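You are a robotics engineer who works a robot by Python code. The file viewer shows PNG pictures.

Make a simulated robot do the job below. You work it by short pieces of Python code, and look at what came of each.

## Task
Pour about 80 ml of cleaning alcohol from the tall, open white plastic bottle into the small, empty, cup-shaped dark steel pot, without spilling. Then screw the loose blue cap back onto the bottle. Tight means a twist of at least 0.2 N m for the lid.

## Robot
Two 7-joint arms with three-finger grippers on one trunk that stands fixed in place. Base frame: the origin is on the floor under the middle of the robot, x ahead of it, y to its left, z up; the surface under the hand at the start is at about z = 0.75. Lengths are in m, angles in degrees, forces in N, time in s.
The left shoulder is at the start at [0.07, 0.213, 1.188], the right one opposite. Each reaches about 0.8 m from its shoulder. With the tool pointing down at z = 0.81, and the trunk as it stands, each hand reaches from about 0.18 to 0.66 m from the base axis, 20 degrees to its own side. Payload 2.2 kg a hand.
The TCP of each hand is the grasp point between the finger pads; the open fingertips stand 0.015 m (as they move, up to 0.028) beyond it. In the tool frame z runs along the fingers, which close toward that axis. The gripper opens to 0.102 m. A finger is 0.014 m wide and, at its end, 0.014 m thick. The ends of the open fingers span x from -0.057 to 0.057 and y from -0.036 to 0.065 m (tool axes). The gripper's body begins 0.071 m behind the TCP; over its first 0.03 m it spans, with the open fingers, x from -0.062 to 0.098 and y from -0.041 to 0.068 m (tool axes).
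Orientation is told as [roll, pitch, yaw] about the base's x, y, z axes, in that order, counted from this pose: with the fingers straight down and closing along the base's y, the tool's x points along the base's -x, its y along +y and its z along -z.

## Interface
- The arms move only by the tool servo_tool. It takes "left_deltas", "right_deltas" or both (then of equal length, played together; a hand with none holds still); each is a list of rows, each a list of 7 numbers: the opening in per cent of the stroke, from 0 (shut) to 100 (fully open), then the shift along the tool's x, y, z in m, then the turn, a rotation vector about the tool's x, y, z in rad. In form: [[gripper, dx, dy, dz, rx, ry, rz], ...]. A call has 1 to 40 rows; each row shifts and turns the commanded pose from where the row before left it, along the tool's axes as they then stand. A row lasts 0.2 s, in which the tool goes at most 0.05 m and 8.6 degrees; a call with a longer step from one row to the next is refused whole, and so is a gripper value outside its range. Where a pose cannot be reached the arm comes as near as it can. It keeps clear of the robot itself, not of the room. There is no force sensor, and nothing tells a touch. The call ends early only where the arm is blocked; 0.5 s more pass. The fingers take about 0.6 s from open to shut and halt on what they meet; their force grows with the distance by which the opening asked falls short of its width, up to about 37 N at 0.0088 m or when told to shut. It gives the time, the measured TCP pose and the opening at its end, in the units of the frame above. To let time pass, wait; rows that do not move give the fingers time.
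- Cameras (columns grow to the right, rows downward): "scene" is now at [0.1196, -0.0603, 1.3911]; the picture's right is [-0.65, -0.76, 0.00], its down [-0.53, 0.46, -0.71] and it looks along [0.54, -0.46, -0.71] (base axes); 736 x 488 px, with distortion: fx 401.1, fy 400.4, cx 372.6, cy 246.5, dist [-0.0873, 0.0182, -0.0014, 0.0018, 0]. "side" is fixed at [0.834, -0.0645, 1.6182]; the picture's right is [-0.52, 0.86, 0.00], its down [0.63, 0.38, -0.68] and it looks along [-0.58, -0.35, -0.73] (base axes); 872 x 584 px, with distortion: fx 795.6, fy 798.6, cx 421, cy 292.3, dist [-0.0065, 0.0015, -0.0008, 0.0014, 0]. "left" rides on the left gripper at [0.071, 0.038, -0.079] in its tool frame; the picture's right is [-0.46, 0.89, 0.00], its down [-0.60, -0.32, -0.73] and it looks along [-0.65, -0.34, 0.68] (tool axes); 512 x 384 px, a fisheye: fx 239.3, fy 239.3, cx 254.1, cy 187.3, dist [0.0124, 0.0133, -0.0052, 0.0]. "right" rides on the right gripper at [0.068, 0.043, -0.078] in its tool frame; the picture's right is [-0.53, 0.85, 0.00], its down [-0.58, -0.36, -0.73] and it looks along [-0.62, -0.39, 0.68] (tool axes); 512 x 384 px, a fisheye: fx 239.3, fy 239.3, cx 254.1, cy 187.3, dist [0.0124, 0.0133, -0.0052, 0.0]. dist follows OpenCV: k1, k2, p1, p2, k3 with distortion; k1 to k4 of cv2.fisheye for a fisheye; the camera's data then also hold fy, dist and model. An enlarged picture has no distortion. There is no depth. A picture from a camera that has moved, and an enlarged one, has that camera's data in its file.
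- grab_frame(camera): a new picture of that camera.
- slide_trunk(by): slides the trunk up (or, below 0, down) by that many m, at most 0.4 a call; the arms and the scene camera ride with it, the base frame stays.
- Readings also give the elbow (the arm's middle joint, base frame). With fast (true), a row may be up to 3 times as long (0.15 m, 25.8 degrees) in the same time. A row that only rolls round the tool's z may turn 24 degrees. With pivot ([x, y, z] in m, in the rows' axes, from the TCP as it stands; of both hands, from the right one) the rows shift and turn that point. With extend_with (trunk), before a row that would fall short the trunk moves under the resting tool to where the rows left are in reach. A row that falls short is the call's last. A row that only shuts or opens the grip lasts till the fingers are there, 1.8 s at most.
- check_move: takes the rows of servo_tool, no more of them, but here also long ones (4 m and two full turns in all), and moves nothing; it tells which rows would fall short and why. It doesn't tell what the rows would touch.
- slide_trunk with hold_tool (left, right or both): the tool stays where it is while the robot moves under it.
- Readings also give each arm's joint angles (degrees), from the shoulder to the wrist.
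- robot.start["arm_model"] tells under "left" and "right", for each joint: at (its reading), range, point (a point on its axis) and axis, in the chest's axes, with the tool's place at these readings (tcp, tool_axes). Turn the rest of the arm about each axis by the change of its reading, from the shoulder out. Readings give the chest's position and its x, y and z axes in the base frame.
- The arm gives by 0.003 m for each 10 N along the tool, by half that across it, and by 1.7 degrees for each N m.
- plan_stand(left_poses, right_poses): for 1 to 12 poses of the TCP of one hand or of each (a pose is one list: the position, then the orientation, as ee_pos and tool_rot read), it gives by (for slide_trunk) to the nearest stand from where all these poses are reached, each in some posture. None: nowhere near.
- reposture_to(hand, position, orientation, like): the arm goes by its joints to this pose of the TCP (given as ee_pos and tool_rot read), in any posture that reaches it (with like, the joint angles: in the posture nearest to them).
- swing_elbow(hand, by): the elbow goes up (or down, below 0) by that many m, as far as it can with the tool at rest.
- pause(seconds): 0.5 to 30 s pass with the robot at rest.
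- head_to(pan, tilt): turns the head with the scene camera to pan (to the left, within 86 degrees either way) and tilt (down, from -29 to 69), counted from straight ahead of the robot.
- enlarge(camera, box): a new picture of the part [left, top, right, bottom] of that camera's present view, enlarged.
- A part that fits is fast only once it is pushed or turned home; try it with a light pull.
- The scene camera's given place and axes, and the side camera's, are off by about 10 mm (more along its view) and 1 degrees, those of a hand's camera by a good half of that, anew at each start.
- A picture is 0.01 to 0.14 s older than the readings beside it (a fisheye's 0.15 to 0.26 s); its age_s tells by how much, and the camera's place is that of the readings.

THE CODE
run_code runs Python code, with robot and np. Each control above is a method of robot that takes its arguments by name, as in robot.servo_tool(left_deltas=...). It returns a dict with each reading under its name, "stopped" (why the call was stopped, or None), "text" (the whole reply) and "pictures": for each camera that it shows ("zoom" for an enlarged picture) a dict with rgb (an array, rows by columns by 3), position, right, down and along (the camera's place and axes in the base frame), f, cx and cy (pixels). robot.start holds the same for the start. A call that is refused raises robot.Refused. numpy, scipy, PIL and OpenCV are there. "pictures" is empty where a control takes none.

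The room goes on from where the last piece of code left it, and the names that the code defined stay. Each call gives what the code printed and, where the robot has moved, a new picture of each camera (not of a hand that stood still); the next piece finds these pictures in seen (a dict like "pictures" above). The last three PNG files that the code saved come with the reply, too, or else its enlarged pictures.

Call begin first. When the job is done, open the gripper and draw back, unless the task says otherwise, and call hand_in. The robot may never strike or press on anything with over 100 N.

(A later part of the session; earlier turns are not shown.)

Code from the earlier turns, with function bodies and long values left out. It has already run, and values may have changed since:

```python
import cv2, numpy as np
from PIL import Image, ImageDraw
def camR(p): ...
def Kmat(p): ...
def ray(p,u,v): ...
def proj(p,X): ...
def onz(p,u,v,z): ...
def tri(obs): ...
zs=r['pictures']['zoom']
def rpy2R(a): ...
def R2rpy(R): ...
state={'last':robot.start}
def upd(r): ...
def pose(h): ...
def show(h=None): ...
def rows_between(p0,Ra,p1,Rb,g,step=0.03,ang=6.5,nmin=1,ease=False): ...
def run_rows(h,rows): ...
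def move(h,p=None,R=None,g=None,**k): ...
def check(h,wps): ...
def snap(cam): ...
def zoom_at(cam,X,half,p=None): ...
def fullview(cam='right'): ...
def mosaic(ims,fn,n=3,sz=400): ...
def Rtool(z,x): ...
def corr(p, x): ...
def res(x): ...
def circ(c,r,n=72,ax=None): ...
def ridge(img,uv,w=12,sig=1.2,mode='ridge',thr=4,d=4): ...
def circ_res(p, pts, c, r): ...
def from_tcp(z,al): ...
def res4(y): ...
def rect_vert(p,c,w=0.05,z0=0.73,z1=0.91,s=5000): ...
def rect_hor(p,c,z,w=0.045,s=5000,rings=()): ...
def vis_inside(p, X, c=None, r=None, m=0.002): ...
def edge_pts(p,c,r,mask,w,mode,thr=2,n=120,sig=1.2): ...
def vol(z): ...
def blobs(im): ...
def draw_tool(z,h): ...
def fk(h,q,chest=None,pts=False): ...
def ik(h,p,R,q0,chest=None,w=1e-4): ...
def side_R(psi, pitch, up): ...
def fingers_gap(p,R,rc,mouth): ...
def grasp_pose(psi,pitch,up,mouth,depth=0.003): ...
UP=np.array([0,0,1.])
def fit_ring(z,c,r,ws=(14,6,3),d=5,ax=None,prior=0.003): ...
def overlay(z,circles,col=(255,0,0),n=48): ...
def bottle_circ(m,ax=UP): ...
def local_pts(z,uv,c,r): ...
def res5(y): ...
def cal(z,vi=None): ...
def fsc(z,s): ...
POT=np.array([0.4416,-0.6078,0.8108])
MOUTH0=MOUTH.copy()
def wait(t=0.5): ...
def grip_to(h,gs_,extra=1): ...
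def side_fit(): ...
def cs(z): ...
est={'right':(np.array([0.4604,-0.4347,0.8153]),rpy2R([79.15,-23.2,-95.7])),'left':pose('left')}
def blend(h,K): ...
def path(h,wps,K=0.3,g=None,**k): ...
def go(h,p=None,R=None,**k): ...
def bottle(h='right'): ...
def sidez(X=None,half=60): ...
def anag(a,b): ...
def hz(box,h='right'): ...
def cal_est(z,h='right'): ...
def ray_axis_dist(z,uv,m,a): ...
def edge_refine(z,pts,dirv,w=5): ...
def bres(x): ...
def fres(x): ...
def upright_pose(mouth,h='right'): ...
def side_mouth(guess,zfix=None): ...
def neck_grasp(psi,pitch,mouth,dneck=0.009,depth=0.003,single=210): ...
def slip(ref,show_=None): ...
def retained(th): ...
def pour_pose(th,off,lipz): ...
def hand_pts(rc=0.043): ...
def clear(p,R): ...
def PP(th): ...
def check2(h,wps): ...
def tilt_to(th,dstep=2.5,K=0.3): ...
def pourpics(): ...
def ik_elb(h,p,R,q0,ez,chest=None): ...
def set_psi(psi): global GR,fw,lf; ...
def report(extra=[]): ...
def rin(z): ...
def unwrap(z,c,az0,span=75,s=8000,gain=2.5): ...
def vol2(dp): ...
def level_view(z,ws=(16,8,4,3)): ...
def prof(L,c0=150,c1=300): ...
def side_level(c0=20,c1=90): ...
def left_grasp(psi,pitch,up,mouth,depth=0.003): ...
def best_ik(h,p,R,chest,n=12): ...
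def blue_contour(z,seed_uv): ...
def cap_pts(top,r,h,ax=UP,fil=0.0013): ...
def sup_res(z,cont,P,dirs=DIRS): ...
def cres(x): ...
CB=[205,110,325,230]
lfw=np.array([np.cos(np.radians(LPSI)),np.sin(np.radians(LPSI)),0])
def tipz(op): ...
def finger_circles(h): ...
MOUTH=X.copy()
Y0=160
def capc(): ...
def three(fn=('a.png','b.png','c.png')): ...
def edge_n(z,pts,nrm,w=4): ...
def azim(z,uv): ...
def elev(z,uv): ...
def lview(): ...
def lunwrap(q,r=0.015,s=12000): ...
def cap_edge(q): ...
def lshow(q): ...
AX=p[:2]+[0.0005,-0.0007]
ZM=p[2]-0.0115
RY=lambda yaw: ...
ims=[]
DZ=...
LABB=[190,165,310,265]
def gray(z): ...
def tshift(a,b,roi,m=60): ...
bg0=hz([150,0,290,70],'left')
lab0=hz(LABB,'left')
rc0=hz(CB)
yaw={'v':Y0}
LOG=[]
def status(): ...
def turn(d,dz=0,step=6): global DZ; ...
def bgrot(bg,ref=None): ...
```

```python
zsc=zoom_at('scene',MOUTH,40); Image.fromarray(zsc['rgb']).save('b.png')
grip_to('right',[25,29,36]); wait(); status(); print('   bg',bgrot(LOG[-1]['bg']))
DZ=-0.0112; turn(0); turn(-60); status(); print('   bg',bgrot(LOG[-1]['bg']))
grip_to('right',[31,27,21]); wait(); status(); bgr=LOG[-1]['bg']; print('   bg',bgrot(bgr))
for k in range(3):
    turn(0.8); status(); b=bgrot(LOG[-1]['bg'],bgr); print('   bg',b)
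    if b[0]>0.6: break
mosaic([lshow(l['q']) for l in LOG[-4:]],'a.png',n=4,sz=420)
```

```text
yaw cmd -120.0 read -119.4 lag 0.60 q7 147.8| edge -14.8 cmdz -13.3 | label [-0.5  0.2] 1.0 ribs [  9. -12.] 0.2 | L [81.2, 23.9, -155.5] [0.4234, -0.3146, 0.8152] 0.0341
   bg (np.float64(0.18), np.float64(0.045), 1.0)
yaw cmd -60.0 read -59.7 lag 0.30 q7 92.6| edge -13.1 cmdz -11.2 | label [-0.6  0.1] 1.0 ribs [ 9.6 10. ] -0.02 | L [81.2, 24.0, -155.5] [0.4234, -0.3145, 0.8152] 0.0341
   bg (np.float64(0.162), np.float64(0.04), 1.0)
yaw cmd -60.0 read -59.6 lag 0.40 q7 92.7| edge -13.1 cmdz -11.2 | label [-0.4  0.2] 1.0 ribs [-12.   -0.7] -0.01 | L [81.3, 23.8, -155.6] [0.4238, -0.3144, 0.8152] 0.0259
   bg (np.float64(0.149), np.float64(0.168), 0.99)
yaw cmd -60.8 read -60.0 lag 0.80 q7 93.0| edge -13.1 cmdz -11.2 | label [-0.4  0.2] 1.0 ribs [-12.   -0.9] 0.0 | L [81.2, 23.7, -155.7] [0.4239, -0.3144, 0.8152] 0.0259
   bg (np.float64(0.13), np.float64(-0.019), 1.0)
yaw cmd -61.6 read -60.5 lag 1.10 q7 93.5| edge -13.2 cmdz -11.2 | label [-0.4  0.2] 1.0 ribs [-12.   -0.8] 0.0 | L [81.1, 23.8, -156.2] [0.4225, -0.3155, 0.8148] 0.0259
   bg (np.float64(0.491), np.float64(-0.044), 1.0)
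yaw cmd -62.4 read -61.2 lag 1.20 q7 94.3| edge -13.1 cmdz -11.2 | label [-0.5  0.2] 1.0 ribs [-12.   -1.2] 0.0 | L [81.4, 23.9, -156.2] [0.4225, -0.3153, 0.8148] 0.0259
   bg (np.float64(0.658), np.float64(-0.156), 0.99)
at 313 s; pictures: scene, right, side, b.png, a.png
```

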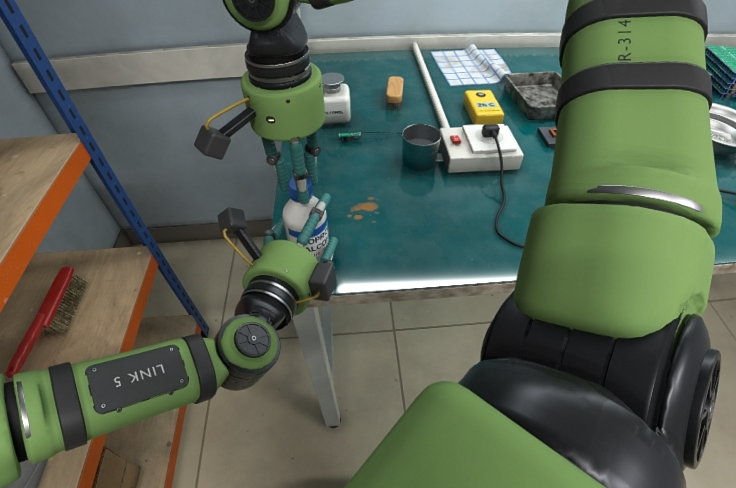

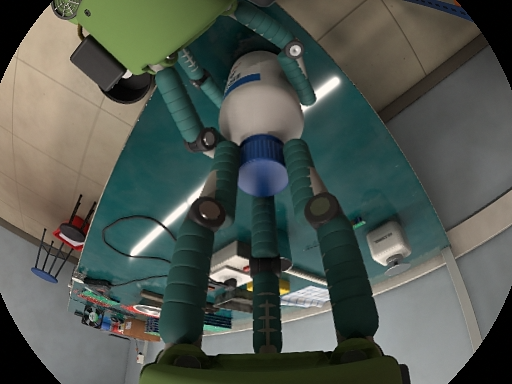

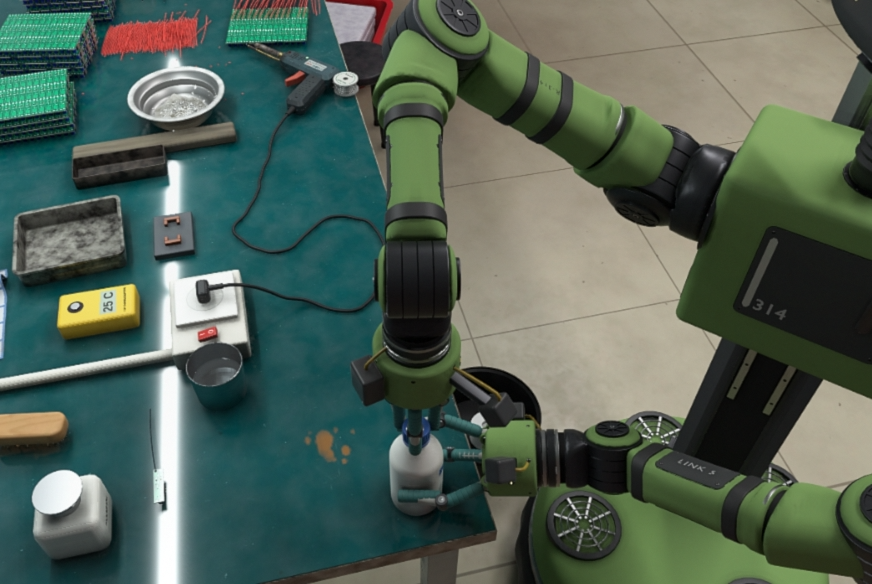

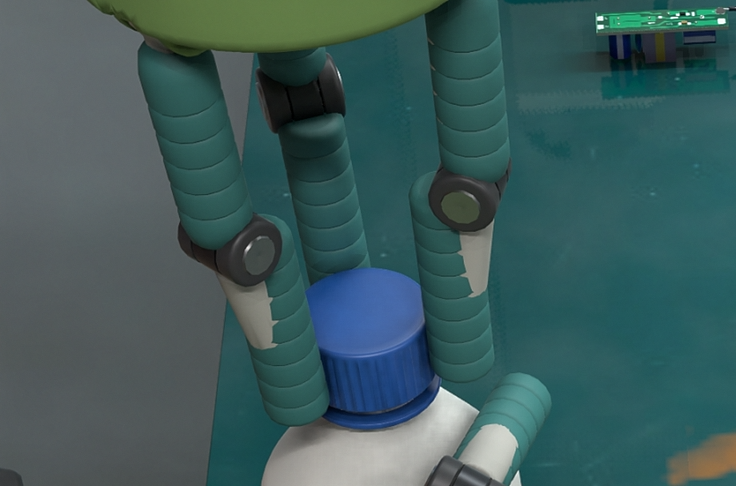

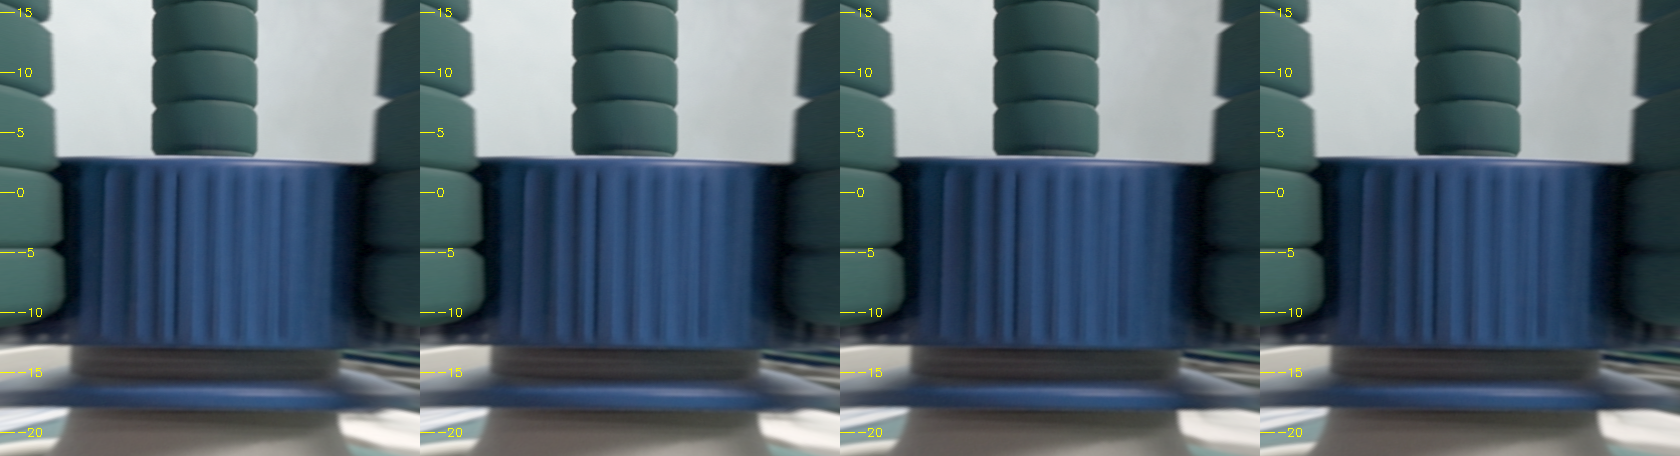

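```python
grip_to('left',[70,74,78,85,93,100]); wait()
p,R=est['left']; go('left',p+UP*0.004-lfw*0.02,step=0.006,K=0.2); go('left',p+UP*0.02-lfw*0.11,step=0.012,ease=True,K=0.3); go('left',p+UP*0.09-lfw*0.14,step=0.015,ease=True,K=0.3); wait(); show()
z=sidez(MOUTH-UP*0.05,75); Image.fromarray(overlay(z,bottle_circ(MOUTH)[1:])).save('a.png')
```

```text
left [0.3587, -0.1914, 0.9044] [81.2, 24.0, -155.4] open 0.0995 q [97.7, 6.7, -115.3, 129.1, -14.1, -60.2, -1.5] elb [0.372, 0.225, 1.0512]
right [0.4312, -0.3138, 0.907] [0.1, -0.3, -62.2] open 0.0259 q [-30.1, 127.9, 29.2, 107.9, 119.3, -74.7, 95.3] elb [0.1893, -0.4418, 1.178]
t 323.1 chest [0.0011, 0.0004, 1.0209]
at 323 s; pictures: scene, left, side, a.png
```

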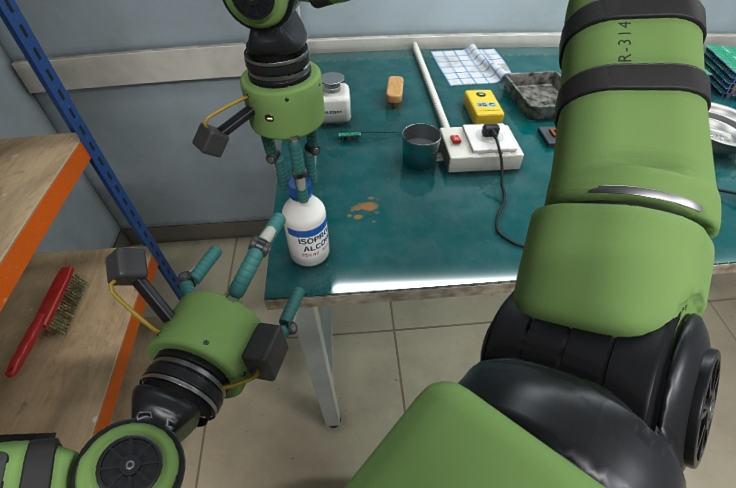

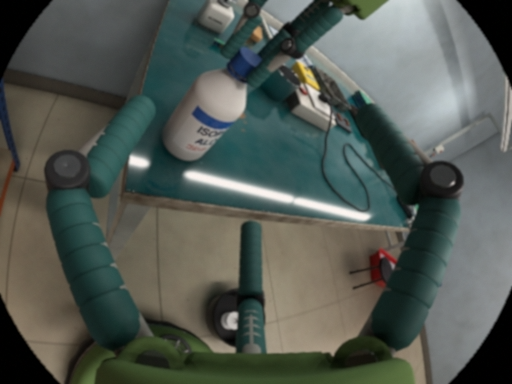

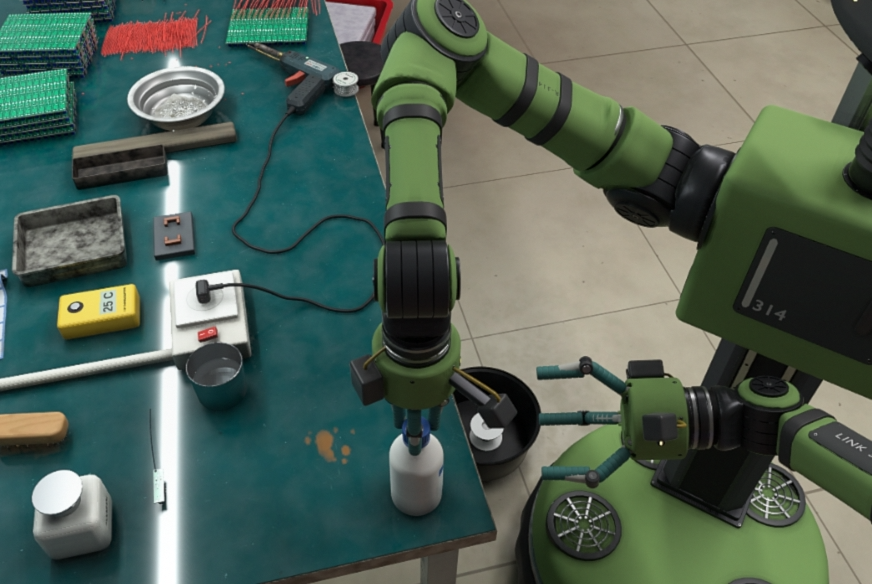

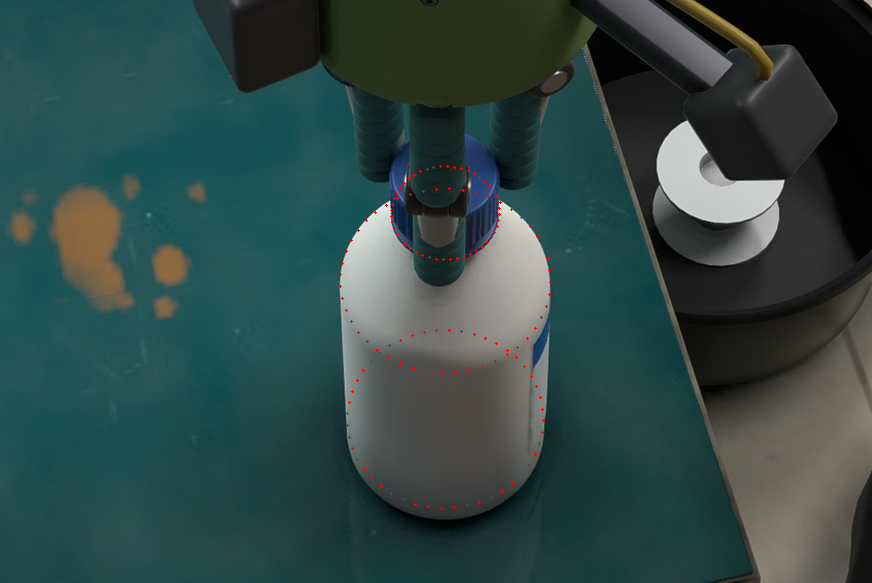

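```python
p0_,R_=est['right']; HOME=p0_+(MOUTH0-MOUTH)*[1,1,0]
check2('right',[(p0_+UP*0.02,R_),(HOME+UP*0.02,R_),(HOME,R_),(HOME+UP*0.08,R_)])
ra=hz([195,40,335,200])
go('right',p0_+UP*0.015,step=0.002,K=0); wait(); rb=hz([195,40,335,200]); s,m=tshift(gray(ra),gray(rb),(170,230,320,330),m=40); print(s,m,state['last']['right_opening'])
Image.fromarray(anag(ra,rb)).save('a.png')
if np.linalg.norm(s)<3 and m>0.85:
    go('right',HOME+UP*0.015,step=0.012,ease=True,K=0.2); go('right',HOME+UP*0.004,step=0.003,K=0.2); wait(); show('right'); print(est['right'][0]-HOME)
    z=sidez(MOUTH0-UP*0.05,75); Image.fromarray(overlay(z,bottle_circ(MOUTH0)[1:])).save('b.png')
```

```text
every row is in reach
[ 0.2053 -0.0638] 0.9989655613899231 0.0259
right [0.4597, -0.4441, 0.9115] [0.0, -0.3, -62.2] open 0.0259 q [-32.6, 121.7, 25.6, 85.5, 117.2, -81.8, 71.3] elb [0.1862, -0.4629, 1.1493]
t 331.5 chest [0.0011, 0.0003, 1.0209]
[-0.0002  0.0001  0.0042]
at 332 s; pictures: scene, right, side, a.png, b.png
```

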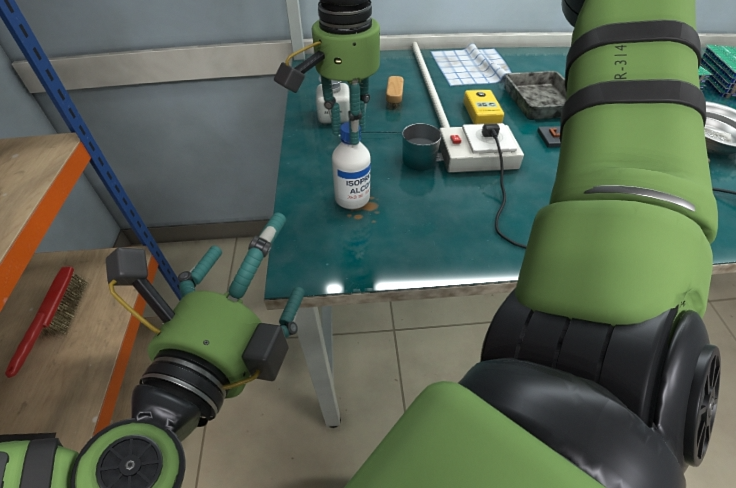

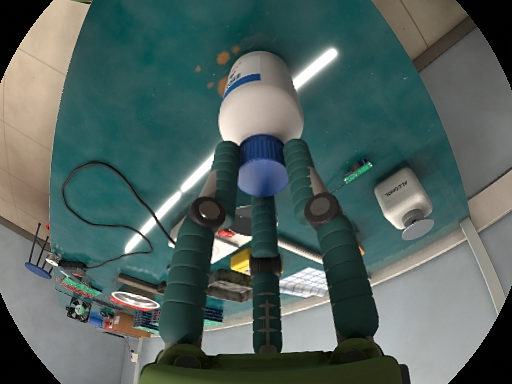

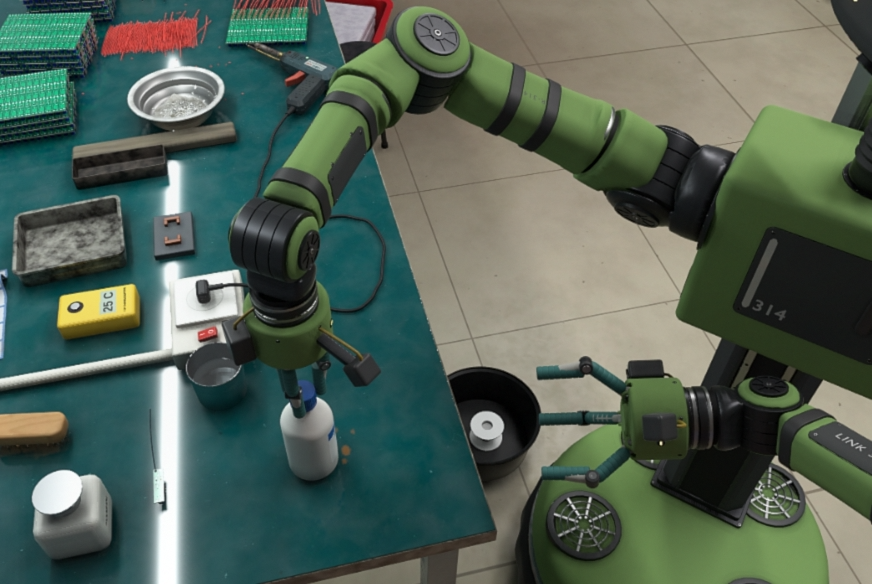

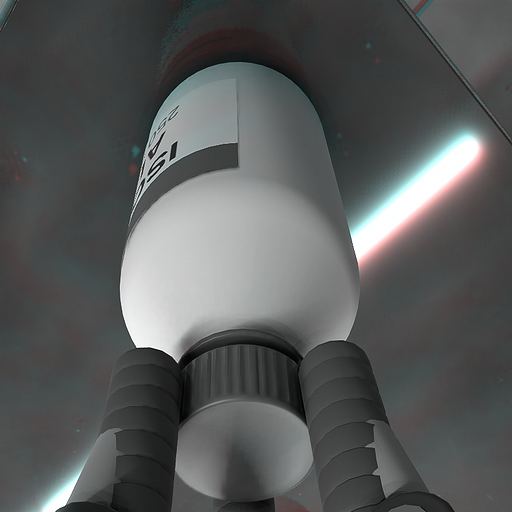

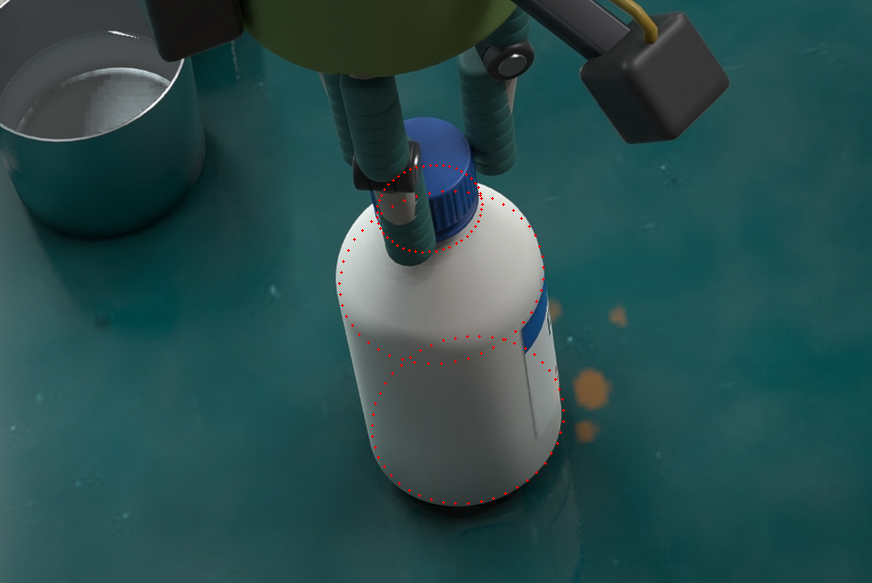

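```python
go('right',HOME-UP*0.0005,step=0.001,K=0); wait()
grip_to('right',[25,29,35,45,60]); wait()
go('right',HOME+UP*0.07,step=0.012,ease=True); go('right',[0.36,-0.43,1.0],g=100,step=0.02,ease=True); wait(2); show()
l4=side_level(200,400); print(l4[:2],vol2(l4[0]-0.0005))
z=dict(robot.enlarge(camera='side',box=[160,310,460,510])['pictures']['zoom']); Image.fromarray(z['rgb']).save('a.png')
A=gray(zs); B=gray(z); D=np.clip(abs(A/A.mean()-B/B.mean())*400,0,255).astype(np.uint8); Image.fromarray(D).save('b.png')
zc3=zoom_at('scene',(MOUTH0+POT)/2-UP*0.04,70); Image.fromarray(zc3['rgb']).save('c.png')
```

```text
left [0.3585, -0.1914, 0.9043] [81.2, 24.0, -155.4] open 0.0995 q [97.7, 6.7, -115.3, 129.1, -14.1, -60.2, -1.5] elb [0.3719, 0.2213, 1.0502]
right [0.3606, -0.431, 0.9993] [0.1, -0.2, -62.2] open 0.0992 q [-0.3, 110.9, 19.5, 102.1, 114.9, -103.0, 80.7] elb [0.0994, -0.4945, 1.1373]
t 342.9 chest [0.001, 0.0004, 1.0209]
(np.float64(0.02937500000001081), np.float64(2.7202357648689457)) 81.23834777301482
at 343 s; pictures: scene, right, side, a.png, b.png, c.png
```

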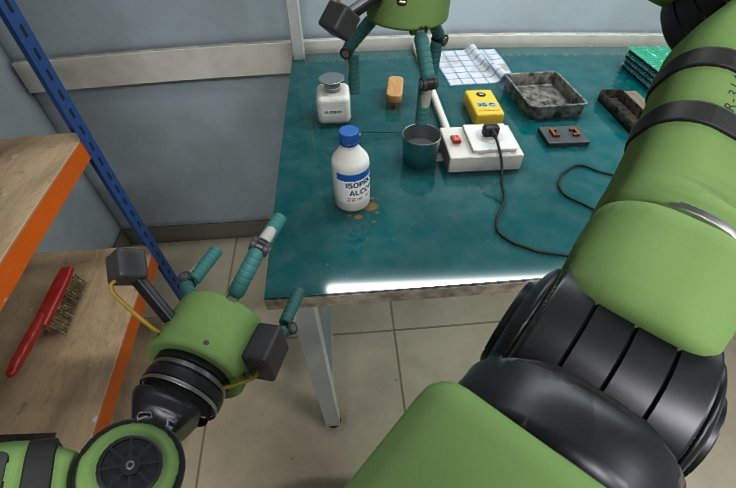

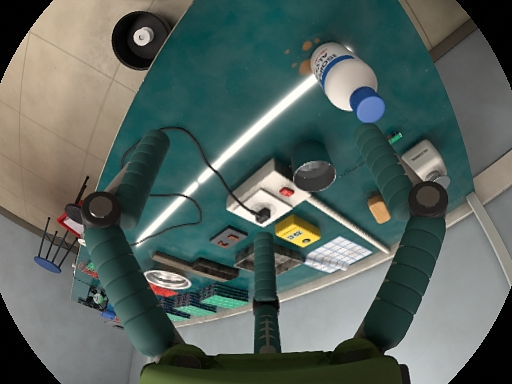

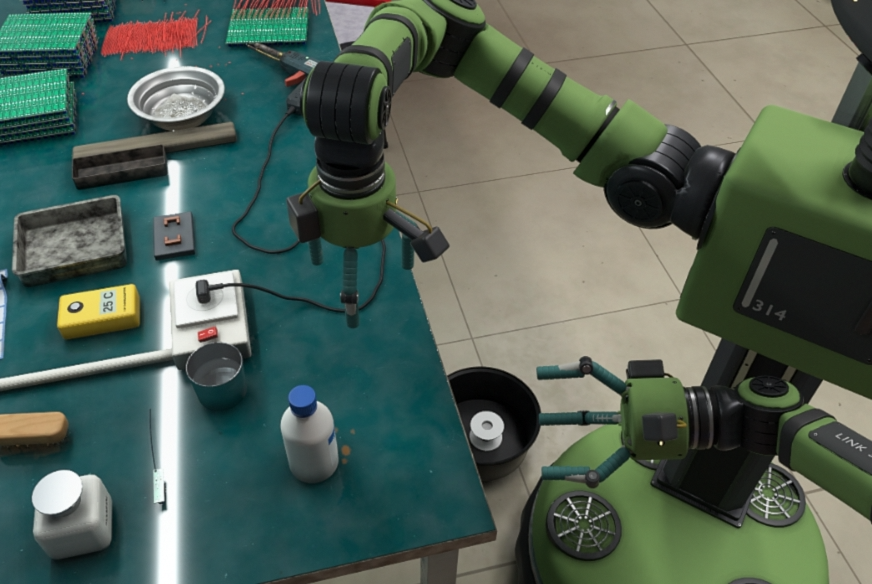

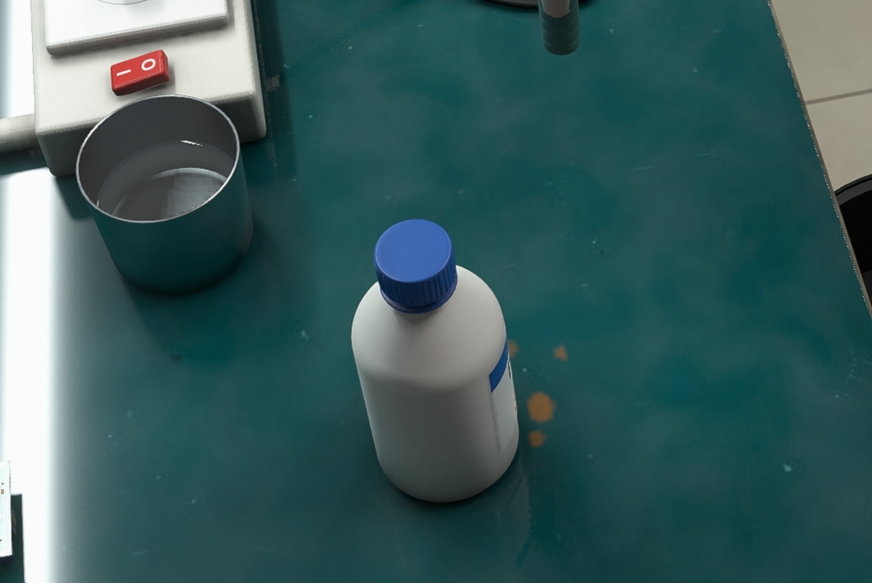

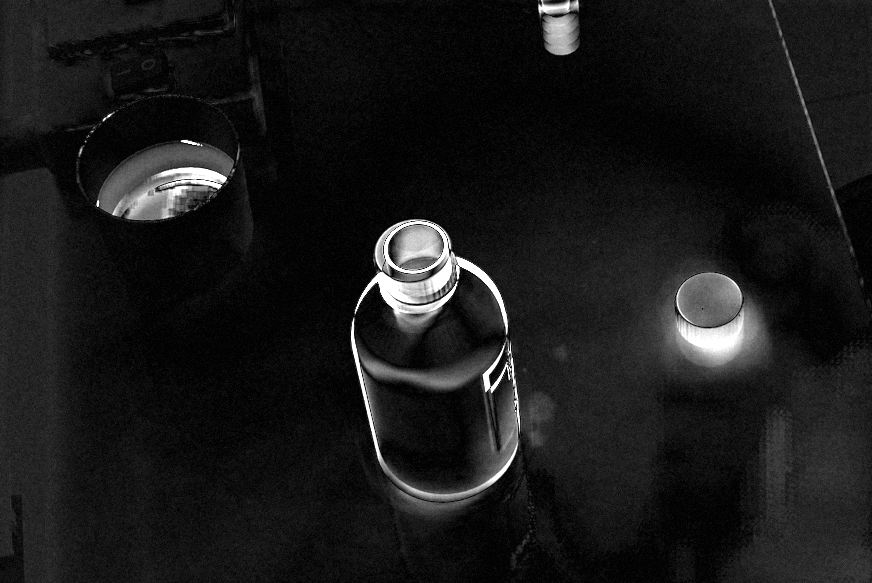

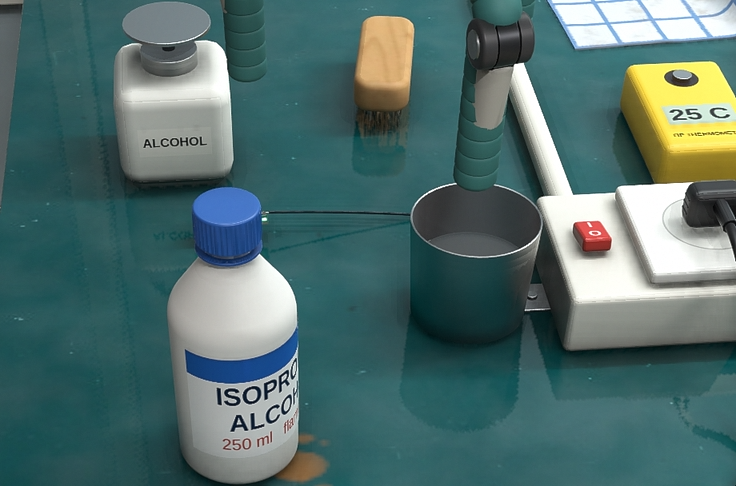

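Request:
hand_in()

```text
Handed in.
```

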